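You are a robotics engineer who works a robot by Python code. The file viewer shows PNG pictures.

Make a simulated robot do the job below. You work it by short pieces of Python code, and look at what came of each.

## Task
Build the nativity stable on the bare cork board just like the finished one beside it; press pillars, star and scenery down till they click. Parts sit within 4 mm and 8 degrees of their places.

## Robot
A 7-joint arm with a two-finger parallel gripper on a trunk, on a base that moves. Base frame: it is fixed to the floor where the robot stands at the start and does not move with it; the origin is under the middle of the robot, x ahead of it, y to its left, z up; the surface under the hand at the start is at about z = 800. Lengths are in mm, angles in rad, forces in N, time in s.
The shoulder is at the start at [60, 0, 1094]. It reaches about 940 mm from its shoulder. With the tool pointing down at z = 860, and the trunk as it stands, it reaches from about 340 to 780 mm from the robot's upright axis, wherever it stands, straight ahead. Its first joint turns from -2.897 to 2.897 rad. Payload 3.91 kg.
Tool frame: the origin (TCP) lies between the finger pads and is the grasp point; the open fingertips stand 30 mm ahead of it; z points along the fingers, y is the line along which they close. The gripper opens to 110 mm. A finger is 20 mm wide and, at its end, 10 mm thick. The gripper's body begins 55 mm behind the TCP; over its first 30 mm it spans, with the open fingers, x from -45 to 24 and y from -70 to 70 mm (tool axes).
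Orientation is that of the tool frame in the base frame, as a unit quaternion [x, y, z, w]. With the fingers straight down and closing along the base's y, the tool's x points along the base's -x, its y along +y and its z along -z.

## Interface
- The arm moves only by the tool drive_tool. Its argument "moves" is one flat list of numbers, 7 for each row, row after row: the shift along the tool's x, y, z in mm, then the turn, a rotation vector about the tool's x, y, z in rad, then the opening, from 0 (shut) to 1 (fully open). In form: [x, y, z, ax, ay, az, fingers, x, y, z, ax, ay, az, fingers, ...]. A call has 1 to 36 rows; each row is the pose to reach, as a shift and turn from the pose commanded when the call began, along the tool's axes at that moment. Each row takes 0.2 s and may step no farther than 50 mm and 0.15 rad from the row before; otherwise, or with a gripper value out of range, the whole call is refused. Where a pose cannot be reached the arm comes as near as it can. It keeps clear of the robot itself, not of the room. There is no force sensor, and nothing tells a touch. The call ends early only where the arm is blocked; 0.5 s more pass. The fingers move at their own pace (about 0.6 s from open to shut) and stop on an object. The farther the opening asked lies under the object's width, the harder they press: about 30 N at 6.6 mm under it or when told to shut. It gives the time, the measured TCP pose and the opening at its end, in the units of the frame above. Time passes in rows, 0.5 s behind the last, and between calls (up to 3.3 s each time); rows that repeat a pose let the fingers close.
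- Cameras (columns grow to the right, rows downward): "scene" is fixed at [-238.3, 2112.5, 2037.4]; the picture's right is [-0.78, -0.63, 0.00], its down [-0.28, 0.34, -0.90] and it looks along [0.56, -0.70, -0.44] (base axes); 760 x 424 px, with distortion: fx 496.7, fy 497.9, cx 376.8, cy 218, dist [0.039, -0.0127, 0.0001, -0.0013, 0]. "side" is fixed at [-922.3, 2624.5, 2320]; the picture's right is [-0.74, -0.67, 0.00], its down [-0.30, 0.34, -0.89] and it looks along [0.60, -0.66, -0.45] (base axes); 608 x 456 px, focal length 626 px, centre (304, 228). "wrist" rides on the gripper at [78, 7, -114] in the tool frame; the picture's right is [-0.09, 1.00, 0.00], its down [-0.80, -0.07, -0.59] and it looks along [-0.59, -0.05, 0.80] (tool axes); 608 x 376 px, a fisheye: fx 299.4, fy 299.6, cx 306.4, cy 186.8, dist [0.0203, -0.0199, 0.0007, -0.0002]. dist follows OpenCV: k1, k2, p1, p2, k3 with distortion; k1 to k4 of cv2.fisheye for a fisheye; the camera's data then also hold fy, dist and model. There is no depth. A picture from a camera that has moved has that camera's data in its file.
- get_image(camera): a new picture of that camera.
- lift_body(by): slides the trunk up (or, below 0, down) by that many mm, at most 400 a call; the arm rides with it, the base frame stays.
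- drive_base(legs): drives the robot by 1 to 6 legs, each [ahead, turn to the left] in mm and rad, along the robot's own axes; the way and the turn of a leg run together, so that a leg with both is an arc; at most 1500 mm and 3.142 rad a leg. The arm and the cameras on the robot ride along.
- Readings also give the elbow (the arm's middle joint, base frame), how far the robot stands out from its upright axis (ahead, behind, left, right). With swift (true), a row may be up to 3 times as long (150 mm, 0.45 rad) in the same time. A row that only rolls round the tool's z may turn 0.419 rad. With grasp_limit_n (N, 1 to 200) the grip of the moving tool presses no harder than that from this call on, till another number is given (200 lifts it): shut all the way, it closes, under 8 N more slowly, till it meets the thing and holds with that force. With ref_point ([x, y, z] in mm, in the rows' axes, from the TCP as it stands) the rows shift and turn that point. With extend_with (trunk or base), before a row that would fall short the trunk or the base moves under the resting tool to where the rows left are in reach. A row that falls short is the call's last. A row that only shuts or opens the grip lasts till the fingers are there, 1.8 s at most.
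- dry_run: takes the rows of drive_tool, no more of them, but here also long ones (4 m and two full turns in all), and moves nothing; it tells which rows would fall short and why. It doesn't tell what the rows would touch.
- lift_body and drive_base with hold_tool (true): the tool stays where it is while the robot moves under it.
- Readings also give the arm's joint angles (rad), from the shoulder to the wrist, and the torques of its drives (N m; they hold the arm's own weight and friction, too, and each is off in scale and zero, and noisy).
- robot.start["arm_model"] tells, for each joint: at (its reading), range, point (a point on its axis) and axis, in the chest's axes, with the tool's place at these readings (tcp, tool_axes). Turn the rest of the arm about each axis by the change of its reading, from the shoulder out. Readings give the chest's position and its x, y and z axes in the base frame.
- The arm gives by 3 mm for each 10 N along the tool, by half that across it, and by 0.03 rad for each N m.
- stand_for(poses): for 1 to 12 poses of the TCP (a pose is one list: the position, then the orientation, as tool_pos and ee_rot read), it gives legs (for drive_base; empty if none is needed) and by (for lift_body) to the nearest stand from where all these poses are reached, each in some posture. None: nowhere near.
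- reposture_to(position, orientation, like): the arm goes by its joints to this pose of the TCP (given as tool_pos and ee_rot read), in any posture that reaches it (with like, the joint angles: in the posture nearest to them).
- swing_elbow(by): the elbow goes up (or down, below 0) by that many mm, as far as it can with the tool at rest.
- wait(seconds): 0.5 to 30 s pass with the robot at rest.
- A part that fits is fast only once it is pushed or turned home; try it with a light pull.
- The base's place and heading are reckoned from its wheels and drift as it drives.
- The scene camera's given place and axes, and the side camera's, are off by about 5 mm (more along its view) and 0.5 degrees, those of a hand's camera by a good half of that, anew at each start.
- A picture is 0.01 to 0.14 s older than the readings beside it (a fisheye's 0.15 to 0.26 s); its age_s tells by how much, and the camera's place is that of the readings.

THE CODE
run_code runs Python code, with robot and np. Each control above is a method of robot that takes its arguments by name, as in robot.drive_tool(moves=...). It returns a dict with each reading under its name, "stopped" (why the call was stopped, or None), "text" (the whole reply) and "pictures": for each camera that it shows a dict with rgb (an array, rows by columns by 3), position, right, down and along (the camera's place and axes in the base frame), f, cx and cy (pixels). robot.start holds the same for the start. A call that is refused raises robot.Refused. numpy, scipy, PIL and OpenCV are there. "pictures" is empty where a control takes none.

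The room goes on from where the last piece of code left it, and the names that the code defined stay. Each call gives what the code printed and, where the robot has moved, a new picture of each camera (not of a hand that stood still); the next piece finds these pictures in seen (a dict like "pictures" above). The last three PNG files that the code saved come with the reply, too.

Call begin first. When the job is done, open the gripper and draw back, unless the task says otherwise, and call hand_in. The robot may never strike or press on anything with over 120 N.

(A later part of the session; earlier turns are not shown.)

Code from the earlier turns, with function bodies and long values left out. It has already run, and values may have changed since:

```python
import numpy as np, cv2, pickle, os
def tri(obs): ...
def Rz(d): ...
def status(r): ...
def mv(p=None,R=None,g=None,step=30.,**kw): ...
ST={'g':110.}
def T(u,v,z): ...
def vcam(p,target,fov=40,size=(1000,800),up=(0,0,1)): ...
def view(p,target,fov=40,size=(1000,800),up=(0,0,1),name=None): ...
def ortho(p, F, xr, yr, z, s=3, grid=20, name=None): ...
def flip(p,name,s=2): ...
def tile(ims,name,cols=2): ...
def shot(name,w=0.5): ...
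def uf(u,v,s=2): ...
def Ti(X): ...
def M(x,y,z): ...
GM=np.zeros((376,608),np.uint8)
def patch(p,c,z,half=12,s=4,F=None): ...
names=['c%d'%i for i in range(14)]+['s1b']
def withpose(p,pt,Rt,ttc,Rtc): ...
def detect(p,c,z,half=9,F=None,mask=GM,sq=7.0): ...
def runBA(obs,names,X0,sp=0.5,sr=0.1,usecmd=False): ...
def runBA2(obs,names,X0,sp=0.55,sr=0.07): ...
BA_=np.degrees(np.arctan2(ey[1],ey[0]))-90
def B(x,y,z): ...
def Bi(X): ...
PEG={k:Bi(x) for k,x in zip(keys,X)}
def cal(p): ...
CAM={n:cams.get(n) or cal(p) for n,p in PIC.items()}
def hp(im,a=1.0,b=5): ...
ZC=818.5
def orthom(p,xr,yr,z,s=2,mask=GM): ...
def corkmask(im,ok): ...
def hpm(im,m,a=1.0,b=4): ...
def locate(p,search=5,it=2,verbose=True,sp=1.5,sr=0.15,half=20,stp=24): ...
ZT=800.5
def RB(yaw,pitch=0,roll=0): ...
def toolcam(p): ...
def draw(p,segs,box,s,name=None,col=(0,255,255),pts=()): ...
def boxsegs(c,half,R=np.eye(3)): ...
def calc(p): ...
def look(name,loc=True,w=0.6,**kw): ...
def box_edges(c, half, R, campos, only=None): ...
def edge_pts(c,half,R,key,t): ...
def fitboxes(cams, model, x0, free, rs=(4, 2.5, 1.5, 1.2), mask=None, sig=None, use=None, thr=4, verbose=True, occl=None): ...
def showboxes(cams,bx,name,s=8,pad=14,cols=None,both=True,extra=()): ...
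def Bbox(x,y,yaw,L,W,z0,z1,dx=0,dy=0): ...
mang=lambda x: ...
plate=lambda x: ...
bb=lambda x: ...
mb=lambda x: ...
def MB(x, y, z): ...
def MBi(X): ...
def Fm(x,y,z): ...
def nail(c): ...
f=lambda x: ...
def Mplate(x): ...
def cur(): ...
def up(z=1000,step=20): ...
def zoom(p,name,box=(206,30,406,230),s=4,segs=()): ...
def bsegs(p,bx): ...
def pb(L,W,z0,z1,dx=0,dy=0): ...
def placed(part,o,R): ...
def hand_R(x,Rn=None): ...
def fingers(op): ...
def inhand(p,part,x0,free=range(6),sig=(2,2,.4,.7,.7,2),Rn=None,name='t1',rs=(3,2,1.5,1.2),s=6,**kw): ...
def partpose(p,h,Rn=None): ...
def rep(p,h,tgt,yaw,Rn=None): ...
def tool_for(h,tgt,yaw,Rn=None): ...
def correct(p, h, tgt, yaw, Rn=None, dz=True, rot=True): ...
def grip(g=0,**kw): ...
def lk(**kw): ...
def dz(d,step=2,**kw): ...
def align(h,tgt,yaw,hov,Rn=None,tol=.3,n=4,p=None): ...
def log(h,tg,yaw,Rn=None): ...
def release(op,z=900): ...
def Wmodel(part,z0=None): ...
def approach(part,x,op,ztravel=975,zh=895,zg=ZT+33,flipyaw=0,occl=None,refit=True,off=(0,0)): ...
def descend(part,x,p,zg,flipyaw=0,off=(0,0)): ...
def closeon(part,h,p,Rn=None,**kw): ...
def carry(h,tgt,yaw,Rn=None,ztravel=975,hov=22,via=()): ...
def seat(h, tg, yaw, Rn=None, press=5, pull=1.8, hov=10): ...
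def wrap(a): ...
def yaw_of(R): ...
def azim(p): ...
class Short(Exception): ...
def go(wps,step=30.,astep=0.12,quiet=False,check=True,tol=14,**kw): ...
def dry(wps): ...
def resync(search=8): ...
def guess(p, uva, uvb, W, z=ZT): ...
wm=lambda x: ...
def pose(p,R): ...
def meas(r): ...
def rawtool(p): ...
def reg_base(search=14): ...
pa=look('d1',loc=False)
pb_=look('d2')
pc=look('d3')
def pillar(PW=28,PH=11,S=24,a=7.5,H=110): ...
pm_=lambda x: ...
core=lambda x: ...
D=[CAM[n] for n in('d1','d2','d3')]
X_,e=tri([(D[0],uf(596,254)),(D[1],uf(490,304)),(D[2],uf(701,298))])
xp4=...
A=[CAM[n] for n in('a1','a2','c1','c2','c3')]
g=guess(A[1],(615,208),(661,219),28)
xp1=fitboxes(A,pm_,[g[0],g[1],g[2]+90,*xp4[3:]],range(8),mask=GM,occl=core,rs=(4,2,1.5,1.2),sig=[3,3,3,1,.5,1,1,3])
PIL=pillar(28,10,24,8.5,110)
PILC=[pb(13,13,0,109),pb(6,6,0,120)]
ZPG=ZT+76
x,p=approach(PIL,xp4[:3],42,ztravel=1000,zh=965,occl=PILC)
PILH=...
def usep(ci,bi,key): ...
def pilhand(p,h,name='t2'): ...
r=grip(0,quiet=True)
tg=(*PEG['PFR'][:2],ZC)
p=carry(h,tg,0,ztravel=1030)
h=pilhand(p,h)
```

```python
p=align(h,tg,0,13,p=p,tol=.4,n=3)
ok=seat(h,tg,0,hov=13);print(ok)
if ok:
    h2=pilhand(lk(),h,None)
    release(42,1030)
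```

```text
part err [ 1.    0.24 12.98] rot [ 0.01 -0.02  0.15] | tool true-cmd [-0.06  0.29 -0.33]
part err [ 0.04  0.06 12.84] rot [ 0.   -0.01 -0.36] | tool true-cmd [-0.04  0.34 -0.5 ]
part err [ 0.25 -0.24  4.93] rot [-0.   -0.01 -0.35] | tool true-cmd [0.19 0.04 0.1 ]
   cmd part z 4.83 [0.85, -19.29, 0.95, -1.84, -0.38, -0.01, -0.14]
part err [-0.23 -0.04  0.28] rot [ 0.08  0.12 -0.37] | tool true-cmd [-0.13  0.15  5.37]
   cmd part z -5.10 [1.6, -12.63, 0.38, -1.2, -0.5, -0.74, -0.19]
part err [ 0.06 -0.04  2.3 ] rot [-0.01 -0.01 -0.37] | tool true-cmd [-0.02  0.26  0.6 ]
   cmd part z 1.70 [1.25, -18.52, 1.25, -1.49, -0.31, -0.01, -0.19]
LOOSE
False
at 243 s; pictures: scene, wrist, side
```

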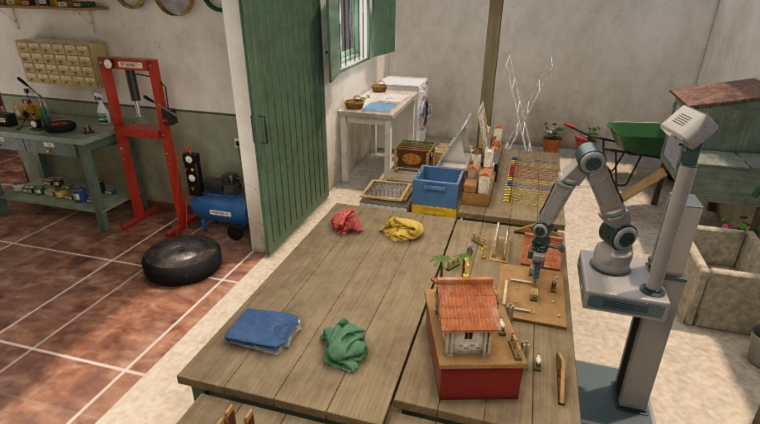

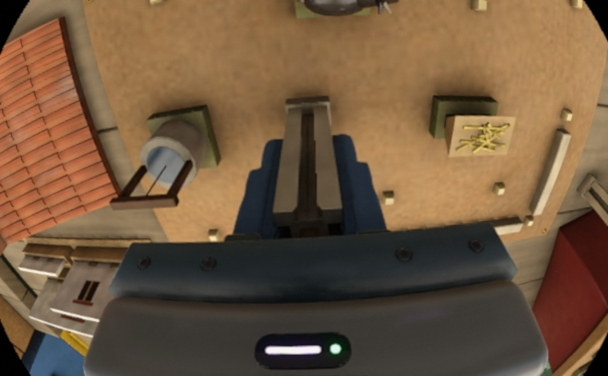

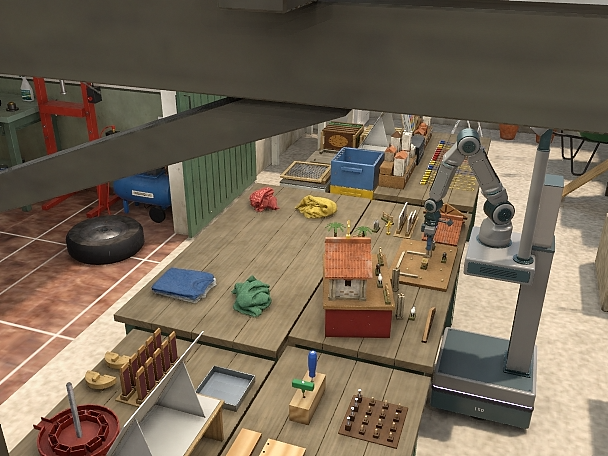

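```python
p,e=log(h,tg,0)
for d in (-2,-2,-2,-2,-2):
    dz(d,1);p,e=log(h,tg,0)
h2=pilhand(p,h,None)
```

```text
part err [0.06 0.25 0.19] rot [-0.   -0.   -0.34] | tool true-cmd [0.   0.54 0.79]
   cmd part z -0.60 [1.1, -18.54, 1.15, -1.53, -0.27, 0.01, -0.16]
part err [0.05 0.24 0.17] rot [ 0.01  0.04 -0.36] | tool true-cmd [0.05 0.51 2.77]
   cmd part z -2.60 [0.72, -16.39, 1.0, -0.94, -0.4, -0.05, -0.11]
part err [0.07 0.2  0.15] rot [ 0.12  0.05 -0.35] | tool true-cmd [0.07 0.33 4.74]
   cmd part z -4.60 [1.25, -13.02, 0.64, -0.43, -0.5, -0.37, -0.12]
part err [0.06 0.18 0.15] rot [ 0.06  0.03 -0.37] | tool true-cmd [0.04 0.39 6.75]
   cmd part z -6.60 [0.76, -10.78, 1.15, 0.44, -0.42, -0.27, -0.12]
part err [0.07 0.12 0.13] rot [ 0.16  0.05 -0.35] | tool true-cmd [0.07 0.2  8.72]
   cmd part z -8.60 [1.37, -7.96, 0.57, 0.86, -0.54, -0.45, -0.16]
part err [ 0.4   0.07 -0.78] rot [ 0.06 -0.23 -0.3 ] | tool true-cmd [0.04 0.27 9.82]
   cmd part z -10.60 [0.9, -6.37, 2.09, 1.6, -0.33, -0.13, -0.11]
fit [ 1.74  0.13 73.76  0.    0.    0.  ] n 355 med 0.20 inl 0.86
at 248 s; pictures: scene, wrist, side
```

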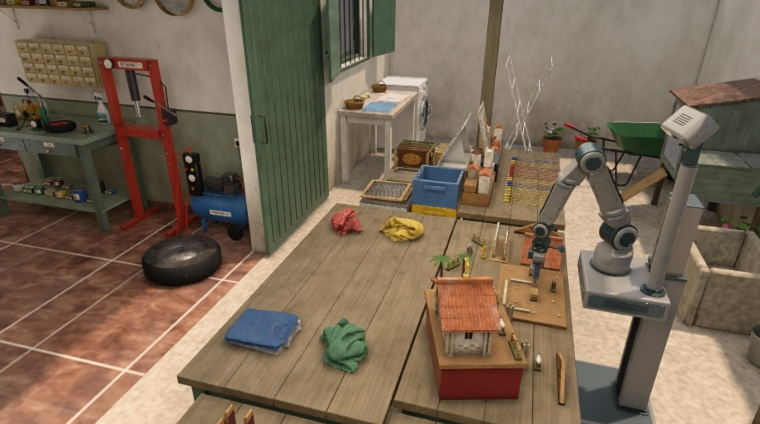

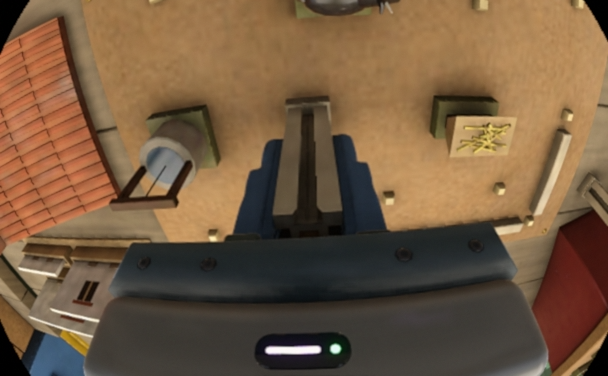

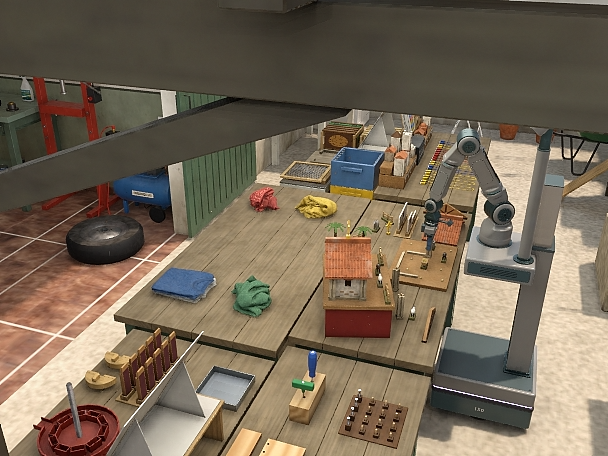

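```python
dz(9.5,2);p,e=log(h,tg,0);h2=pilhand(p,h2,None)
dz(2,1);p,e=log(h,tg,0);h2=pilhand(p,h2,'t2')
```

```text
part err [ 0.47 -0.38 -0.55] rot [ 0.15  0.1  -0.33] | tool true-cmd [ 0.54 -0.29  0.54]
   cmd part z -1.10 [1.48, -18.89, 0.24, -2.22, -0.44, -0.31, -0.14]
fit [ 1.77  0.14 73.71  0.    0.    0.  ] n 357 med 0.20 inl 0.87
part err [ 0.48 -0.36  1.41] rot [ 0.04  0.04 -0.36] | tool true-cmd [ 0.48 -0.12  0.51]
   cmd part z 0.90 [0.74, -19.49, 0.49, -1.87, -0.41, -0.17, -0.15]
fit [ 1.77  0.13 73.72  0.    0.    0.  ] n 355 med 0.18 inl 0.86
at 251 s; pictures: scene, wrist, side, t2.png
```

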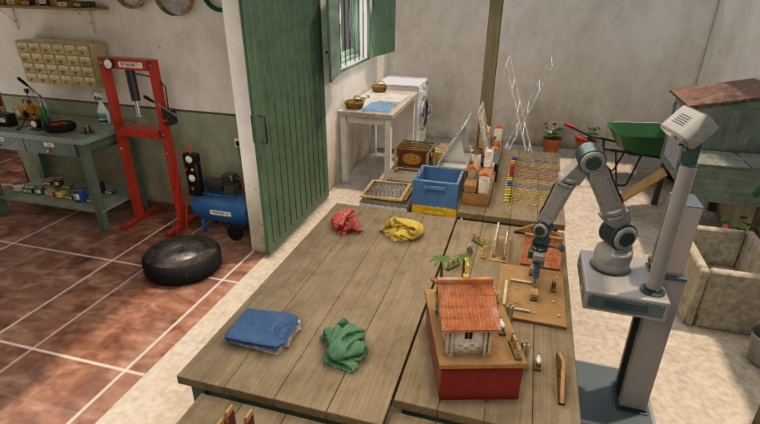

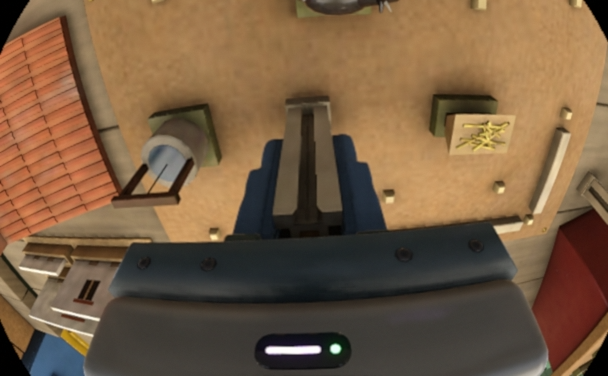

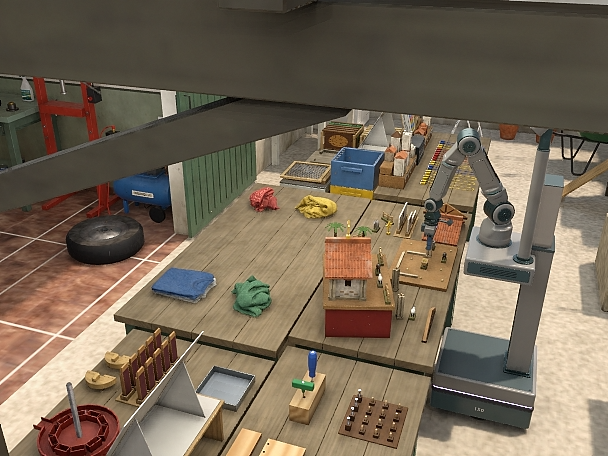

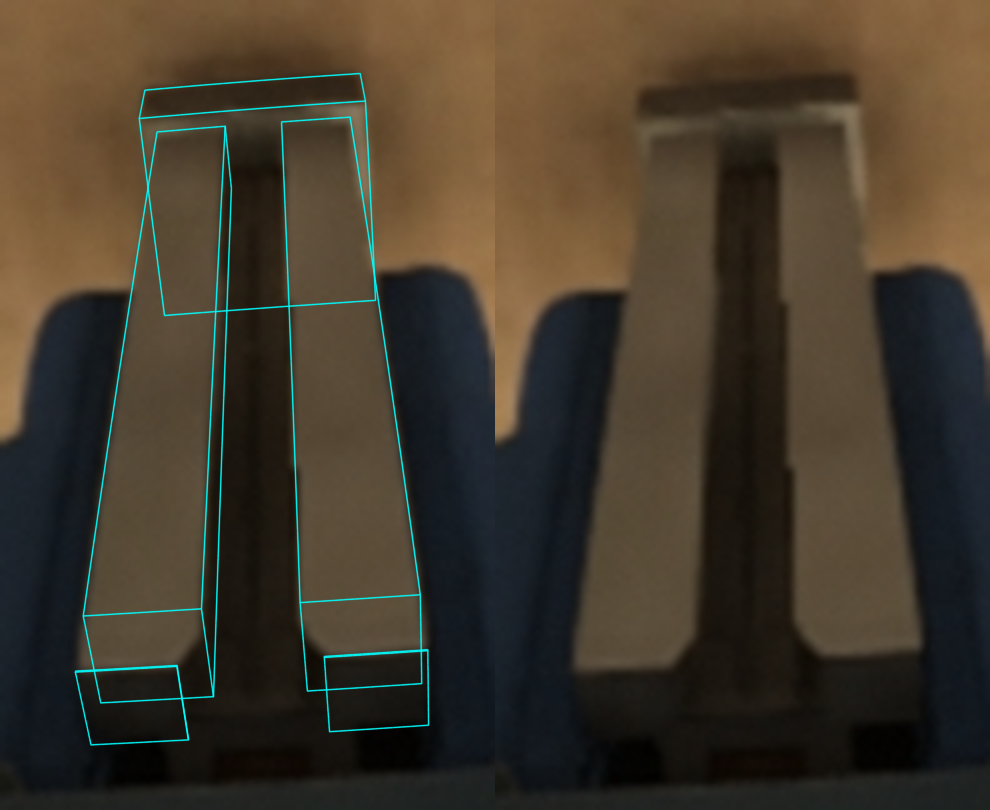

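```python
dz(-3,1);p,e=log(h,tg,0)
release(44,1030)
L=[('e1',B(-50,-75,985),RB(-75,-30)),('e2',B(-30,-100,990),RB(-130,-25)),('e3',B(-70,-140,990),RB(60,-25))]
for n,pp,R in L:
    d=dry([(pp,R,None)])
    if 'every row' not in d: print(n,d);continue
    mv(pp,R,110);p=look(n)
    view(p,B(-60,-110,860),fov=35,size=(800,900),name=n)
```

```text
part err [ 0.46 -0.16 -0.7 ] rot [-0.03 -0.05 -0.36] | tool true-cmd [0.33 0.16 1.4 ]
   cmd part z -2.10 [0.84, -18.11, 1.24, -1.54, -0.34, -0.05, -0.14]
t 258.8 pos [393.1  257.52 985.6 ] err [-1.69 -0.6   0.6 ] rot [-0.09 -0.01  0.28] open 109.6 stopped None
locate n 103 inl 103 med px 0.08 corr [ 0.34 -0.03 -0.11 -0.05 -0.32 -0.02]
t 261.8 pos [420.72 240.98 989.9 ] err [-2.11 -1.68 -0.1 ] rot [-0.26  0.16 -0.27] open 109.6 stopped None
locate n 163 inl 162 med px 0.10 corr [ 0.96  0.13  0.6   0.1  -0.01  0.03]
e3 would fall short: row 2, 3, 4 (row 2: joint 4 at its end (1 is at the shoulder); short by 5.0 mm and 0.209 rad; the last pose is in reach with the trunk moved by -100.0 mm; with extend_with the robot looks for a place from which the rows are in reach)
at 262 s; pictures: scene, wrist, side, e1.png, e2.png
```

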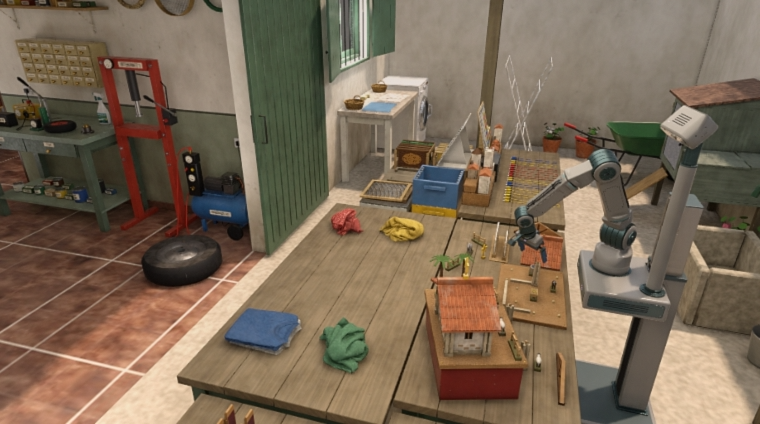

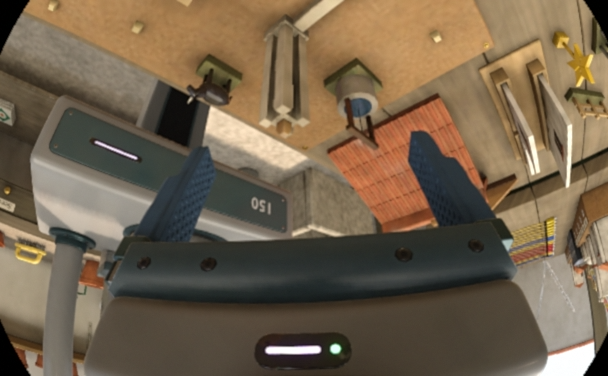

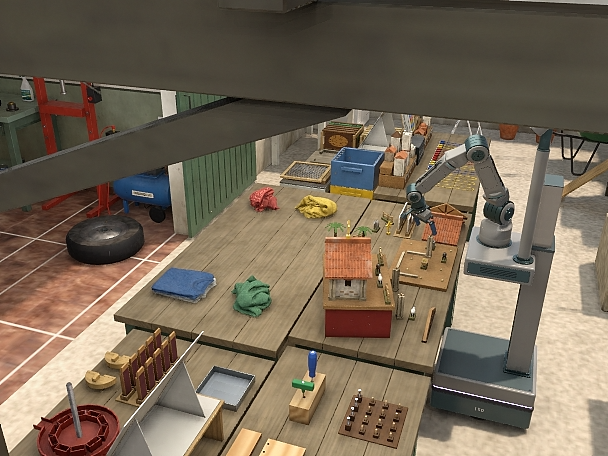

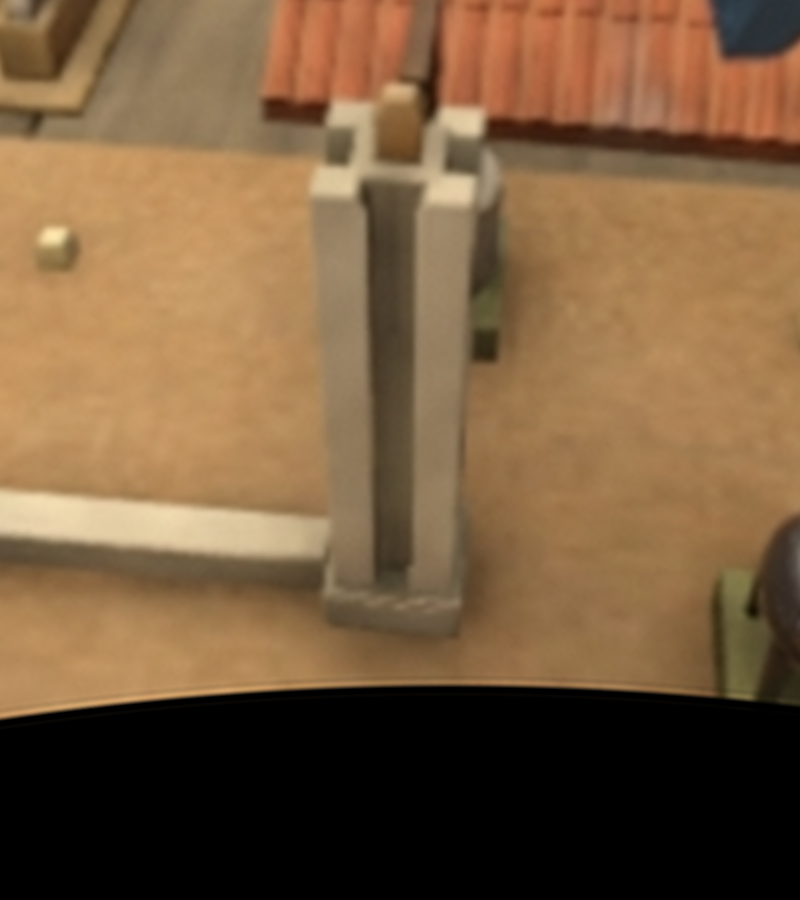

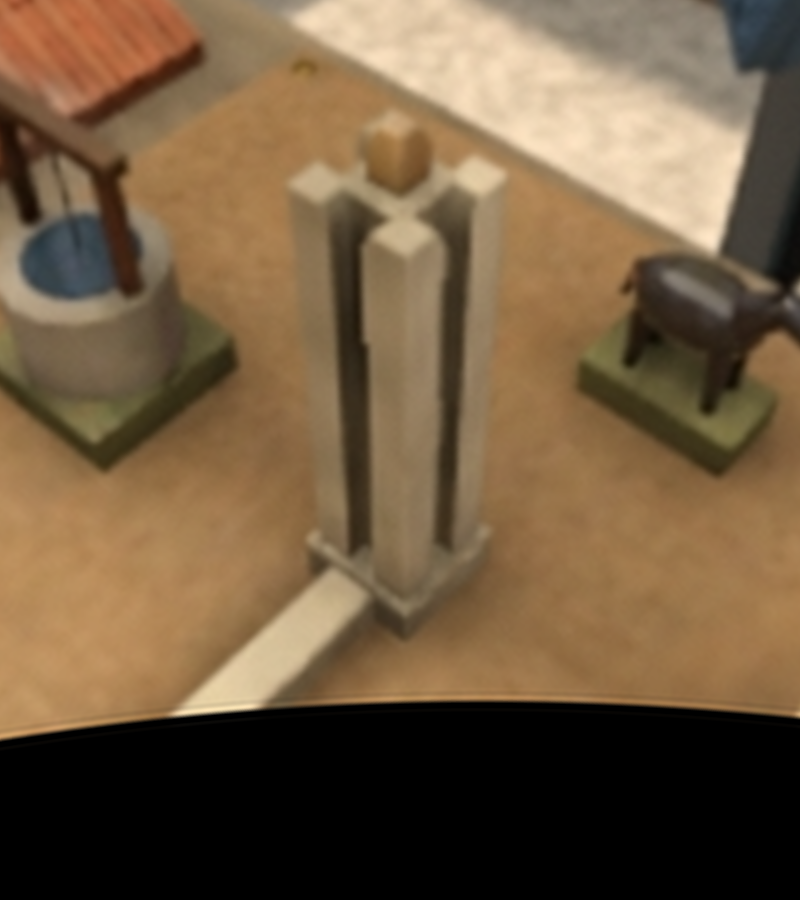

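```python
TOPS=[pb(7,7,109.9,110,sx*8.5,sy*8.5) for sx in(-1,1) for sy in(-1,1)]
ft=lambda x:placed(TOPS,B(x[0],x[1],x[3]),Rz(BA_+x[2]))
oc=lambda x:placed([pb(6,6,0,121)],B(x[0],x[1],x[3]),Rz(BA_+x[2]))
usetop=lambda ci,bi,key:key[0]<2 and key[2]==1
E=[CAM['e1'],CAM['e2']]
x=fitboxes(E,ft,[-60,-110,0,ZC+1],range(4),occl=oc,use=usetop,rs=(3,2,1.5));print('placed top z',x[3]+110-ZC);showboxes(E,ft(x),'t1',10,pad=10)
A=[CAM[n] for n in('c1','c2','c3','c8','c9','a1')]
x=fitboxes(A,ft,[*xp1[:3],ZT],range(4),occl=oc,use=usetop,rs=(3,2,1.5),mask=GM);print('loose top z',x[3]+110-ZT)
fp=lambda x:placed([pb(x[4],x[4],0,x[5])],B(x[0],x[1],x[3]),Rz(BA_+x[2]))
oc2=lambda x:placed([pb(24,24,x[5]+.5,110)],B(x[0],x[1],x[3]),Rz(BA_+x[2]))
x=fitboxes(E,fp,[-60,-110,0,ZC+1.5,28,10.5],[3,5],occl=oc2,rs=(2,1.5));showboxes(E,fp(x),'t2',12,pad=10)
sl=lambda x:[Bbox(x[0],x[1],0,x[2],x[3],ZC,ZC+x[4])]
x=fitboxes([CAM[n] for n in names],sl,[0,-110,90,12,10],range(5),mask=GM)
ims=[view(CAM[n],MB(*t),fov=14,size=(500,400))['rgb'] for n,t in [('m4',(-60,-110,ZC+8)),('m5',(-60,-110,ZC+8)),('m2',(-60,110,ZC+8)),('m5',(60,-110,ZC+8))]]
tile([np.clip(i*1.5,0,255).astype(np.uint8) for i in ims],'t3')
```

```text
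fit [ -59.9  -110.18   -0.13  817.95] n 149 med 0.20 inl 0.95
placed top z 109.44631508480131
fit [ 36.9  219.49 -22.49 800.49] n 195 med 0.21 inl 0.92
loose top z 109.99100304547437
fit [ -60.   -110.      0.    818.2    28.     10.38] n 165 med 0.26 inl 0.66
fit [  -0.   -109.93   90.75   11.78   11.17] n 1929 med 0.12 inl 0.95
at 262 s; pictures: t1.png, t2.png, t3.png
```

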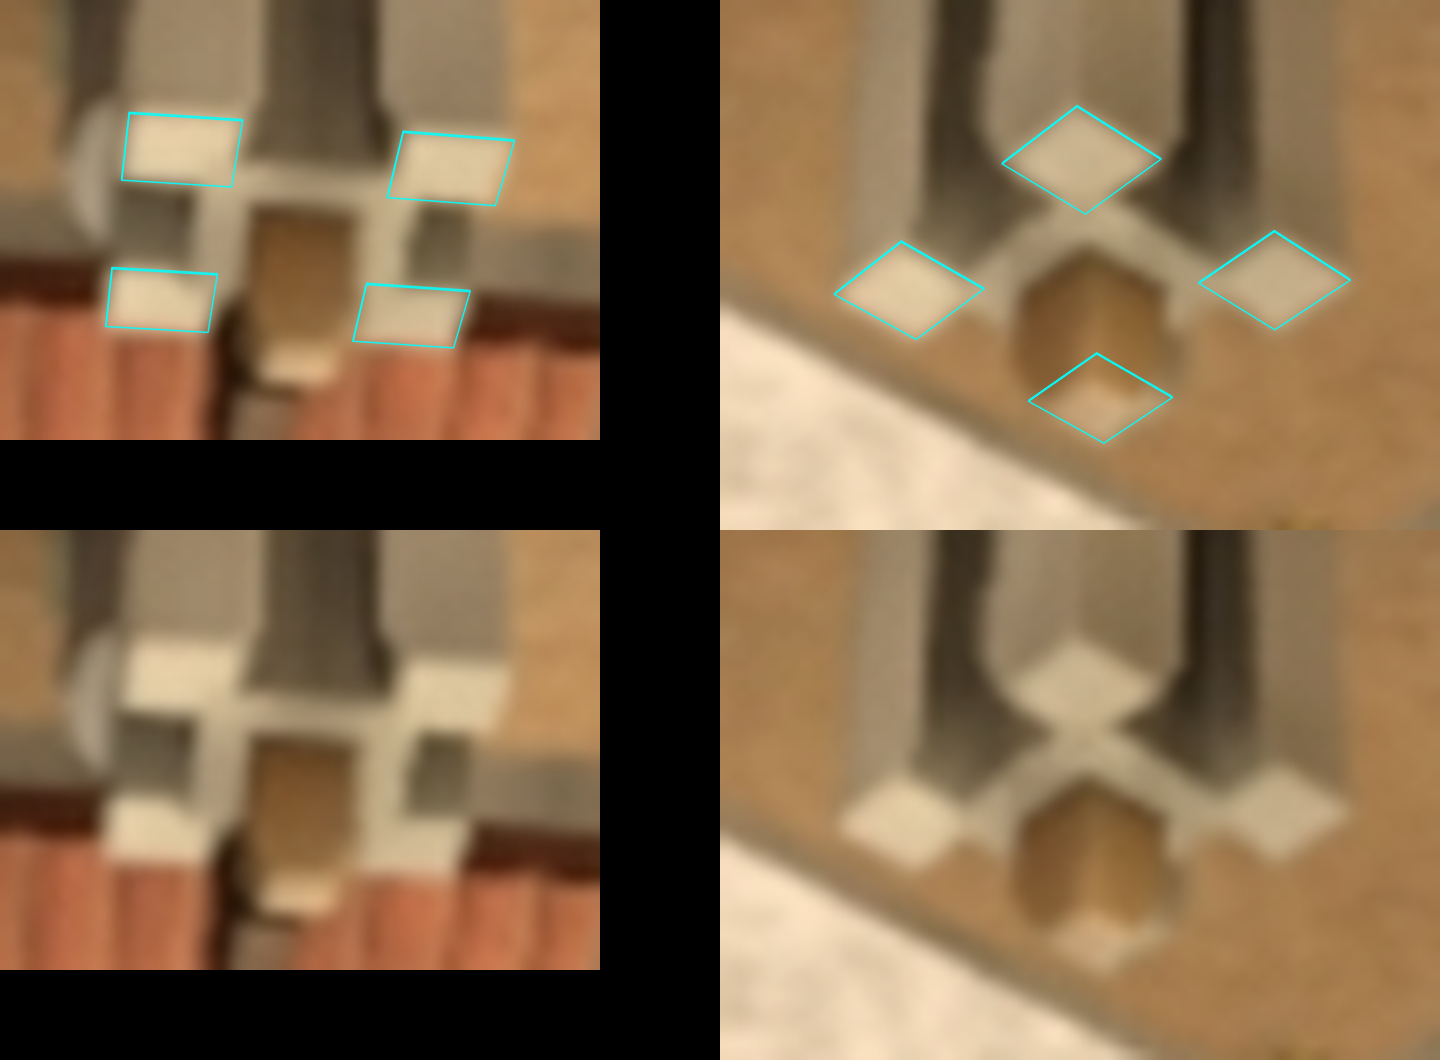

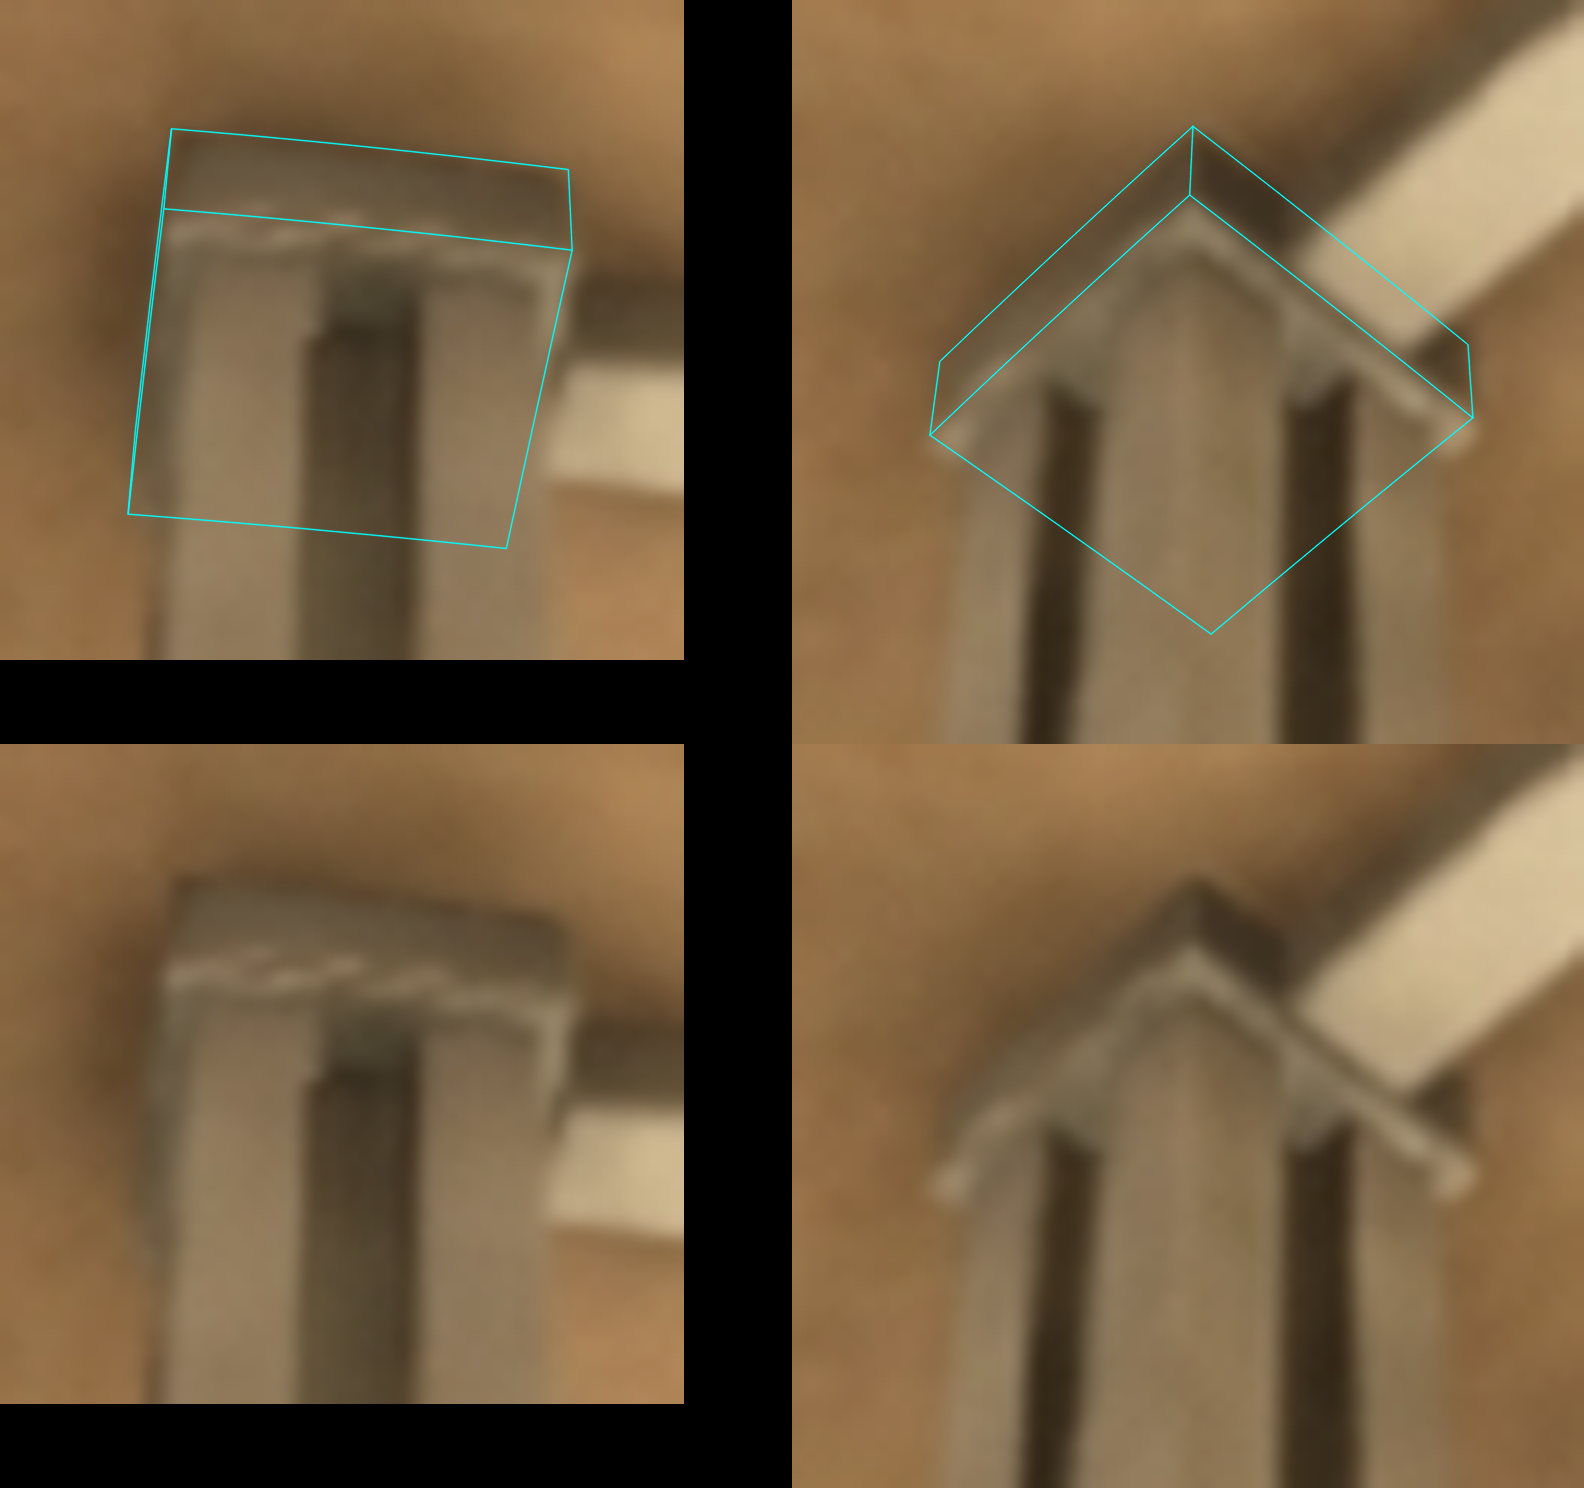

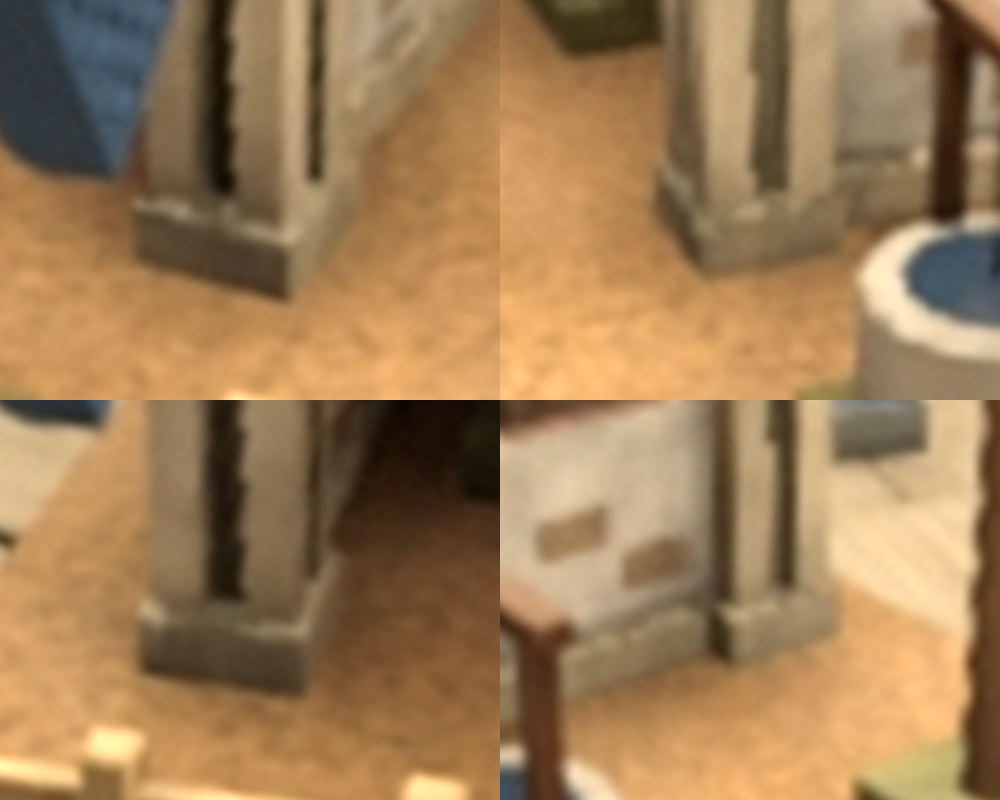

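```python
go([(B(-60,-110,1030),RB(0),None),(B(-60,-110,980),None,42,20),(B(-60,-110,ZC+76),None,None,10)],quiet=True)
p=lk();h=pilhand(p,np.array([0,0,76,0,0,0.]),None);rep(p,h,tg,0)
e=Bi(p['pt'])-[-60,-110,0];mv(ST['p']-Rz(BA_)@[e[0],e[1],0],quiet=True)
grip(0,quiet=True)
p=lk();h=pilhand(p,h,None);rep(p,h,tg,0)
for d in (0,.5,.5,.5,.5,.5,.5):
    dz(d,1);p,e=log(h,tg,0)
```

```text
fit [ 0.03  0.5  76.71  0.    0.    0.  ] n 356 med 0.26 inl 0.81
part err [0.43 0.08 0.16] rot [ 0.16 -0.13 -0.02] | tool true-cmd [ 0.33 -0.43  0.86]
fit [ 0.16  0.14 76.23  0.    0.    0.  ] n 340 med 0.23 inl 0.81
part err [-0.07  0.12  0.67] rot [ 0.1  -0.14 -0.08] | tool true-cmd [ 0.28 -0.37  0.89]
part err [-0.07  0.11  0.66] rot [ 0.09 -0.14 -0.09] | tool true-cmd [ 0.29 -0.37  0.88]
   cmd part z -0.23 [0.71, -18.88, 1.6, -2.28, -0.31, -0.1, -0.14]
part err [-0.08  0.1   0.68] rot [ 0.1  -0.16 -0.08] | tool true-cmd [ 0.25 -0.39  0.41]
   cmd part z 0.27 [0.82, -18.93, 1.27, -1.63, -0.37, -0.04, -0.14]
part err [-0.08  0.1   0.67] rot [ 0.1  -0.14 -0.05] | tool true-cmd [ 0.27 -0.4  -0.11]
   cmd part z 0.77 [0.79, -18.73, 1.17, -1.83, -0.4, 0.0, -0.15]
part err [-0.08  0.08  0.68] rot [ 0.09 -0.14 -0.06] | tool true-cmd [ 0.27 -0.4  -0.59]
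   cmd part z 1.27 [0.85, -19.9, 1.01, -2.4, -0.33, -0.03, -0.13]
part err [-0.08  0.09  0.68] rot [ 0.09 -0.15 -0.05] | tool true-cmd [ 0.26 -0.38 -1.09]
   cmd part z 1.77 [0.71, -20.13, 1.16, -2.42, -0.35, -0.06, -0.09]
part err [-0.08  0.08  0.68] rot [ 0.09 -0.14 -0.04] | tool true-cmd [ 0.28 -0.4  -1.6 ]
   cmd part z 2.27 [0.52, -20.58, 1.11, -2.56, -0.38, 0.0, -0.14]
part err [0.15 0.33 2.75] rot [ 0.17 -0.21 -0.05] | tool true-cmd [ 0.41 -0.25 -0.02]
   cmd part z 2.77 [0.95, -18.16, 1.33, -1.82, -0.33, -0.1, -0.15]
at 277 s; pictures: scene, wrist, side
```

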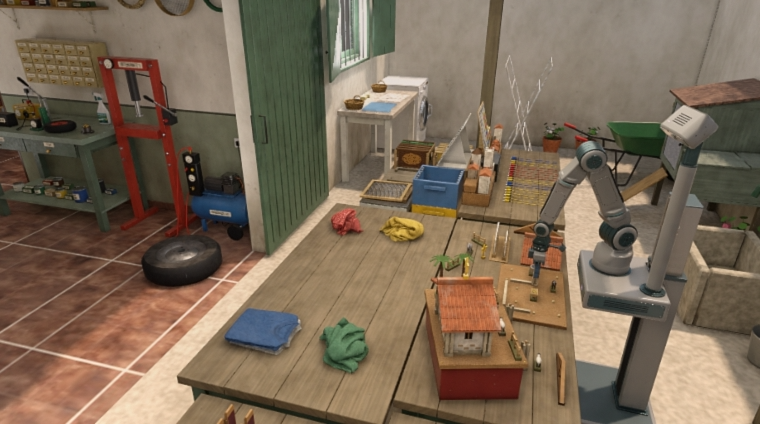

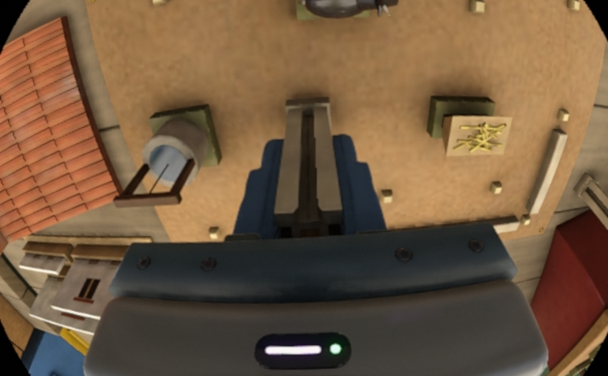

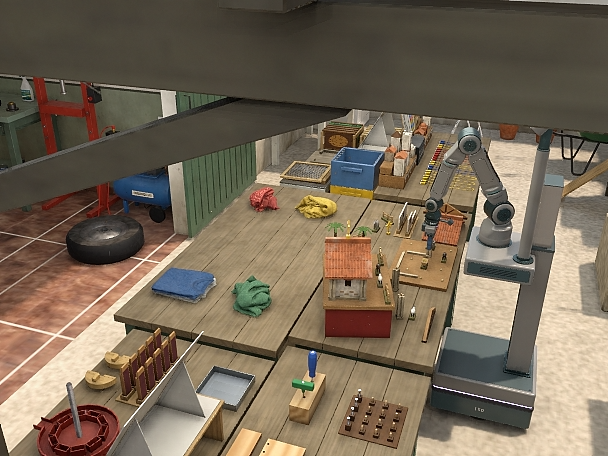

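```python
def seat(h,tg,yaw,Rn=None,press=4,pull=0.9,hov=10,zoff=0):
    dz(-(hov-4.5));p,e=log(h,tg,yaw,Rn)
    if e[2]>6.5: print('STALLED');return False
    off=p['pt'][2]-p['cmd_p'][2]
    dz(-(e[2]+press),1.5);p,e=log(h,tg,yaw,Rn)
    if e[2]>1.3: print('NOT DOWN');return False
    z0=e[2];f=p['pt'][2]-p['cmd_p'][2]-off
    dz(f+pull,1.5);p,e=log(h,tg,yaw,Rn)
    ok=e[2]-z0<.3;print('held' if ok else 'LOOSE')
    dz(-pull-3.5);dz(2.5);p,e=log(h,tg,yaw,Rn)
    return ok and e[2]-z0<.3
for d in (-1,-1,-1,-3,3.5):
    dz(d,1);p,e=log(h,tg,0)
```

```text
part err [0.15 0.35 1.17] rot [ 0.14 -0.15 -0.05] | tool true-cmd [ 0.49 -0.2  -0.6 ]
   cmd part z 1.77 [1.14, -19.04, 1.04, -1.87, -0.36, -0.02, -0.16]
part err [0.16 0.36 1.22] rot [ 0.13 -0.16 -0.05] | tool true-cmd [ 0.49 -0.18  0.45]
   cmd part z 0.77 [0.99, -19.17, 1.03, -1.83, -0.37, 0.0, -0.14]
part err [0.02 0.19 0.59] rot [ 0.13 -0.29 -0.06] | tool true-cmd [ 0.18 -0.34  0.81]
   cmd part z -0.23 [0.66, -16.71, 1.17, -0.73, -0.53, 0.22, -0.13]
part err [0.   0.16 0.56] rot [ 0.12 -0.19 -0.06] | tool true-cmd [ 0.28 -0.35  3.78]
   cmd part z -3.23 [0.73, -13.67, 1.5, -0.26, -0.41, -0.16, -0.14]
part err [0.08 0.3  0.6 ] rot [ 0.16 -0.16 -0.05] | tool true-cmd [ 0.4  -0.27  0.32]
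   cmd part z 0.27 [0.98, -18.18, 1.08, -1.77, -0.32, -0.02, -0.13]
at 283 s; pictures: scene, wrist, side
```

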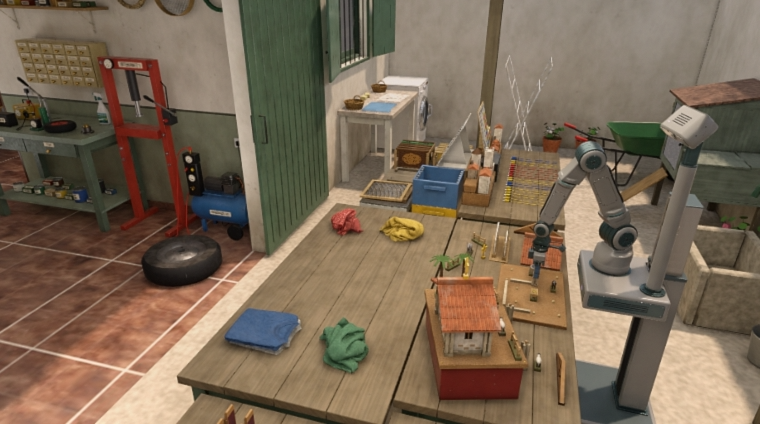

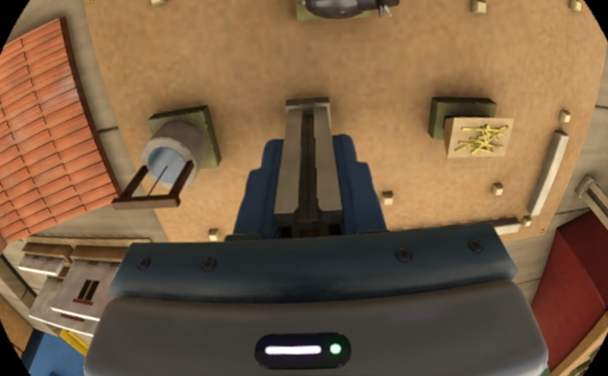

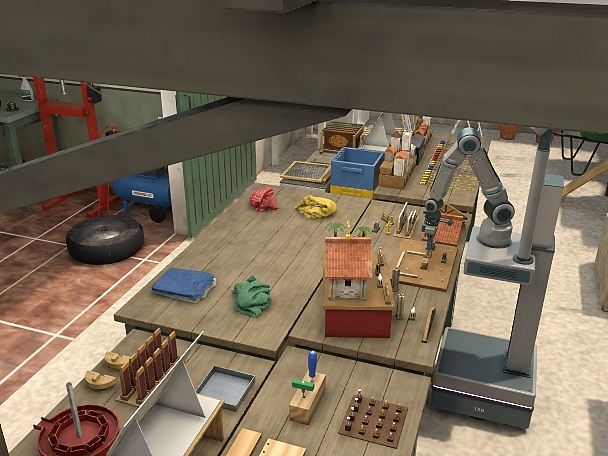

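```python
dz(1.4,1);p,e=log(h,tg,0)
assert e[2]<.85
dz(-4.5,1.5);dz(2.5);p,e=log(h,tg,0)
release(44,1040)
mv(B(190,90,1040),RB(0),110);pa=look('f1')
mv(B(215,100,1040),RB(-50));pb_=look('f2')
mv(B(215,90,1050),RB(70));pc=look('f3')
flip(pa,'t1');flip(pb_,'t2');flip(pc,'t3')
```

```text
part err [0.07 0.33 1.43] rot [ 0.12 -0.14 -0.04] | tool true-cmd [ 0.43 -0.19 -0.25]
   cmd part z 1.67 [0.81, -18.7, 1.34, -2.02, -0.36, 0.0, -0.16]
Traceback (most recent call last):
  File "code48", line 3, in <module>
    assert e[2]<.85
           ^^^^^^^^
AssertionError
at 284 s; pictures: scene, wrist, side
```

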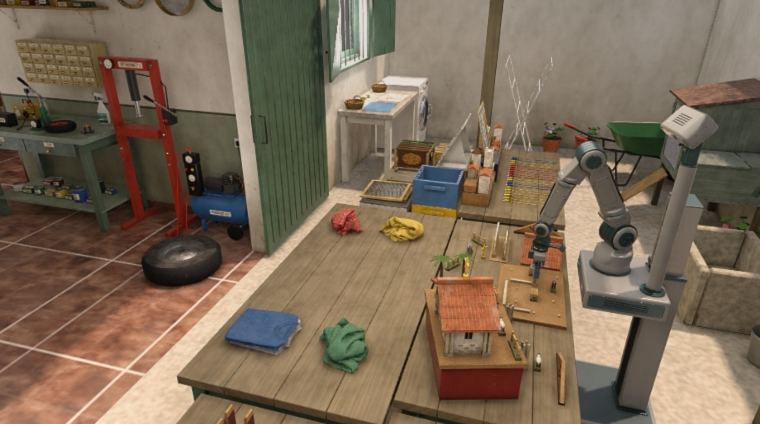

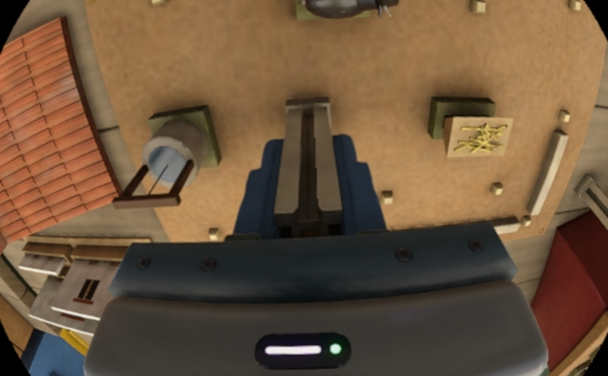

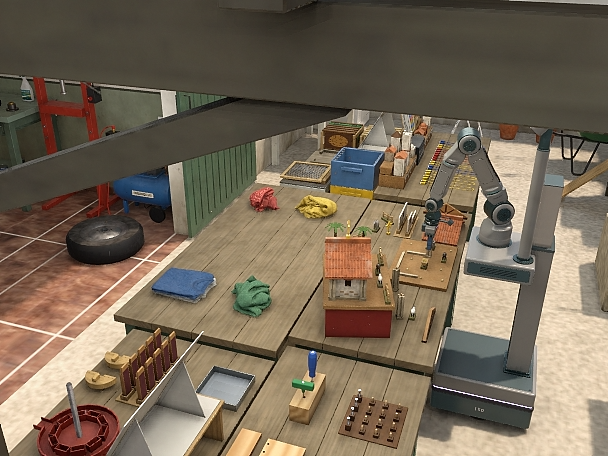

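```python
dz(12,3);p=align(h,tg,0,13,tol=.4,n=2)
dz(-8);p,e=log(h,tg,0)
for d in (-1.5,-1,-1,-1,-1,-1,-3,3.3,.7,.6):
    dz(d,1.5);p,e=log(h,tg,0)
```

```text
part err [ 0.36 -0.23 12.71] rot [-0.    0.32 -0.04] | tool true-cmd [ 0.68 -0.26  0.1 ]
part err [-0.16 -0.31 12.58] rot [ 0.12 -0.17 -0.06] | tool true-cmd [ 0.3  -0.74 -0.32]
part err [0.2  0.16 5.14] rot [ 0.13 -0.15 -0.05] | tool true-cmd [ 0.68 -0.27  0.24]
   cmd part z 4.90 [0.95, -19.06, 1.01, -1.97, -0.41, 0.06, -0.15]
part err [0.21 0.27 3.88] rot [ 0.13 -0.13 -0.05] | tool true-cmd [ 0.71 -0.16  0.48]
   cmd part z 3.40 [0.86, -18.9, 1.11, -2.04, -0.36, -0.02, -0.13]
part err [0.2  0.3  2.64] rot [ 0.11 -0.13 -0.05] | tool true-cmd [ 0.71 -0.11  0.24]
   cmd part z 2.40 [0.94, -18.87, 1.39, -1.66, -0.32, -0.06, -0.15]
part err [-0.1   0.04  0.67] rot [ 0.05 -0.1  -0.05] | tool true-cmd [ 0.44 -0.29 -0.73]
   cmd part z 1.40 [1.11, -20.27, 1.53, -3.18, -0.24, -0.11, -0.12]
part err [-0.1   0.03  0.66] rot [ 0.06 -0.13 -0.05] | tool true-cmd [ 0.41 -0.31  0.26]
   cmd part z 0.40 [0.91, -19.43, 1.31, -1.79, -0.29, -0.07, -0.17]
part err [-0.1   0.03  0.68] rot [ 0.06 -0.13 -0.05] | tool true-cmd [ 0.41 -0.31  1.28]
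   cmd part z -0.60 [0.84, -18.64, 1.22, -2.09, -0.33, -0.02, -0.17]
part err [-0.09  0.03  0.67] rot [ 0.06 -0.14 -0.05] | tool true-cmd [ 0.41 -0.31  2.27]
   cmd part z -1.60 [0.96, -17.49, 1.28, -1.43, -0.37, -0.07, -0.14]
part err [-0.1   0.03  0.66] rot [ 0.08 -0.15 -0.06] | tool true-cmd [ 0.37 -0.34  5.26]
   cmd part z -4.60 [0.84, -13.4, 1.59, -0.39, -0.37, -0.09, -0.14]
part err [-0.1   0.    0.67] rot [ 0.09 -0.12 -0.07] | tool true-cmd [ 0.42 -0.38  1.97]
   cmd part z -1.30 [1.28, -15.58, 0.35, -1.28, -0.51, -0.32, -0.12]
part err [-0.1   0.02  0.66] rot [ 0.07 -0.14 -0.07] | tool true-cmd [ 0.4  -0.33  1.26]
   cmd part z -0.60 [1.22, -17.25, 1.33, -1.35, -0.32, -0.09, -0.2]
part err [-0.09  0.02  0.67] rot [ 0.05 -0.13 -0.07] | tool true-cmd [ 0.42 -0.3   0.67]
   cmd part z 0.00 [0.82, -18.33, 1.17, -2.02, -0.43, 0.04, -0.12]
at 299 s; pictures: scene, wrist, side
```

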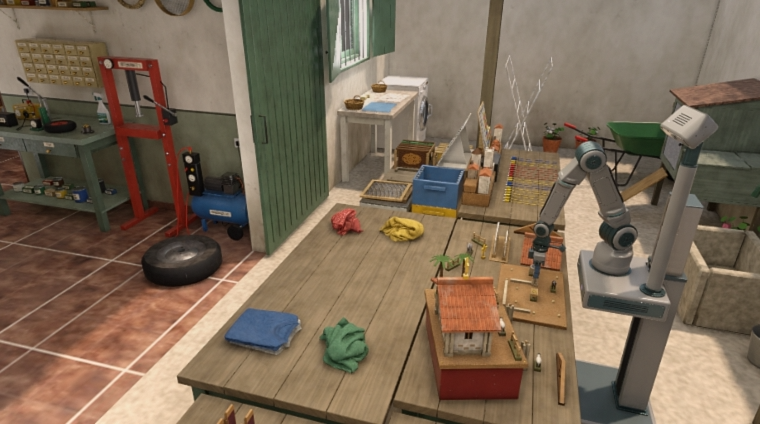

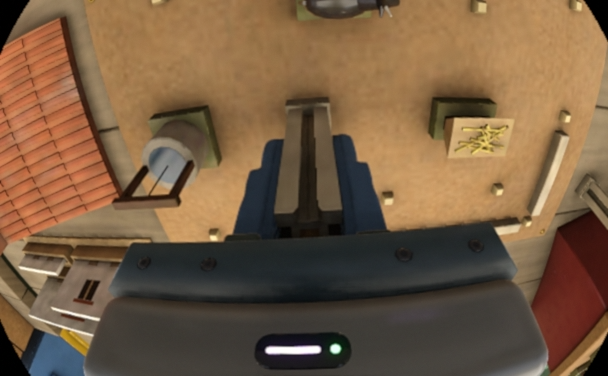

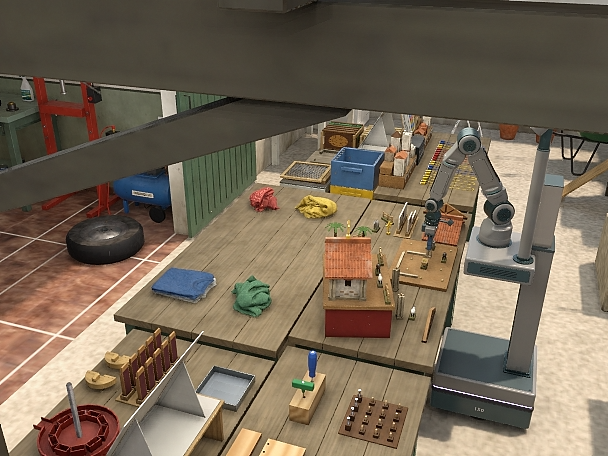

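```python
dz(1.5,1);p,e=log(h,tg,0)
assert e[2]<.85
dz(-1.7,1.5);p,e=log(h,tg,0)
release(44,1040)
mv(B(190,90,1040),RB(0),110);pa=look('f1')
mv(B(215,100,1040),RB(-50));pb_=look('f2')
mv(B(215,90,1050),RB(70));pc=look('f3')
flip(pa,'t1');flip(pb_,'t2');flip(pc,'t3')
```

```text
part err [-0.1   0.01  0.67] rot [ 0.05 -0.13 -0.07] | tool true-cmd [ 0.41 -0.31 -0.83]
   cmd part z 1.50 [0.79, -19.94, 1.03, -2.22, -0.44, 0.03, -0.14]
part err [-0.1   0.01  0.67] rot [ 0.05 -0.13 -0.07] | tool true-cmd [ 0.41 -0.33  0.87]
   cmd part z -0.20 [0.86, -17.62, 1.21, -1.51, -0.35, -0.08, -0.15]
t 306.8 pos [ 550.77  502.26 1039.  ] err [-2.72 -0.06 -1.  ] rot [-0.    0.   -0.15] open 110.1 stopped None
locate: too few 4
t 309.4 pos [ 571.26  520.37 1039.6 ] err [-1.51 -0.76 -0.4 ] rot [-0.19  0.17  0.07] open 110.1 stopped None
locate n 55 inl 50 med px 0.11 corr [ 0.53  0.24  1.93  0.28  0.03 -0.04]
t 314.2 pos [ 574.92  511.85 1050.  ] err [-1.68 -0.03 -0.  ] rot [-0.08 -0.08  0.25] open 110.1 stopped None
locate n 28 inl 27 med px 0.16 corr [ 0.89  0.08  0.19 -0.03  0.    0.08]
at 315 s; pictures: scene, wrist, side, t1.png, t2.png, t3.png
```

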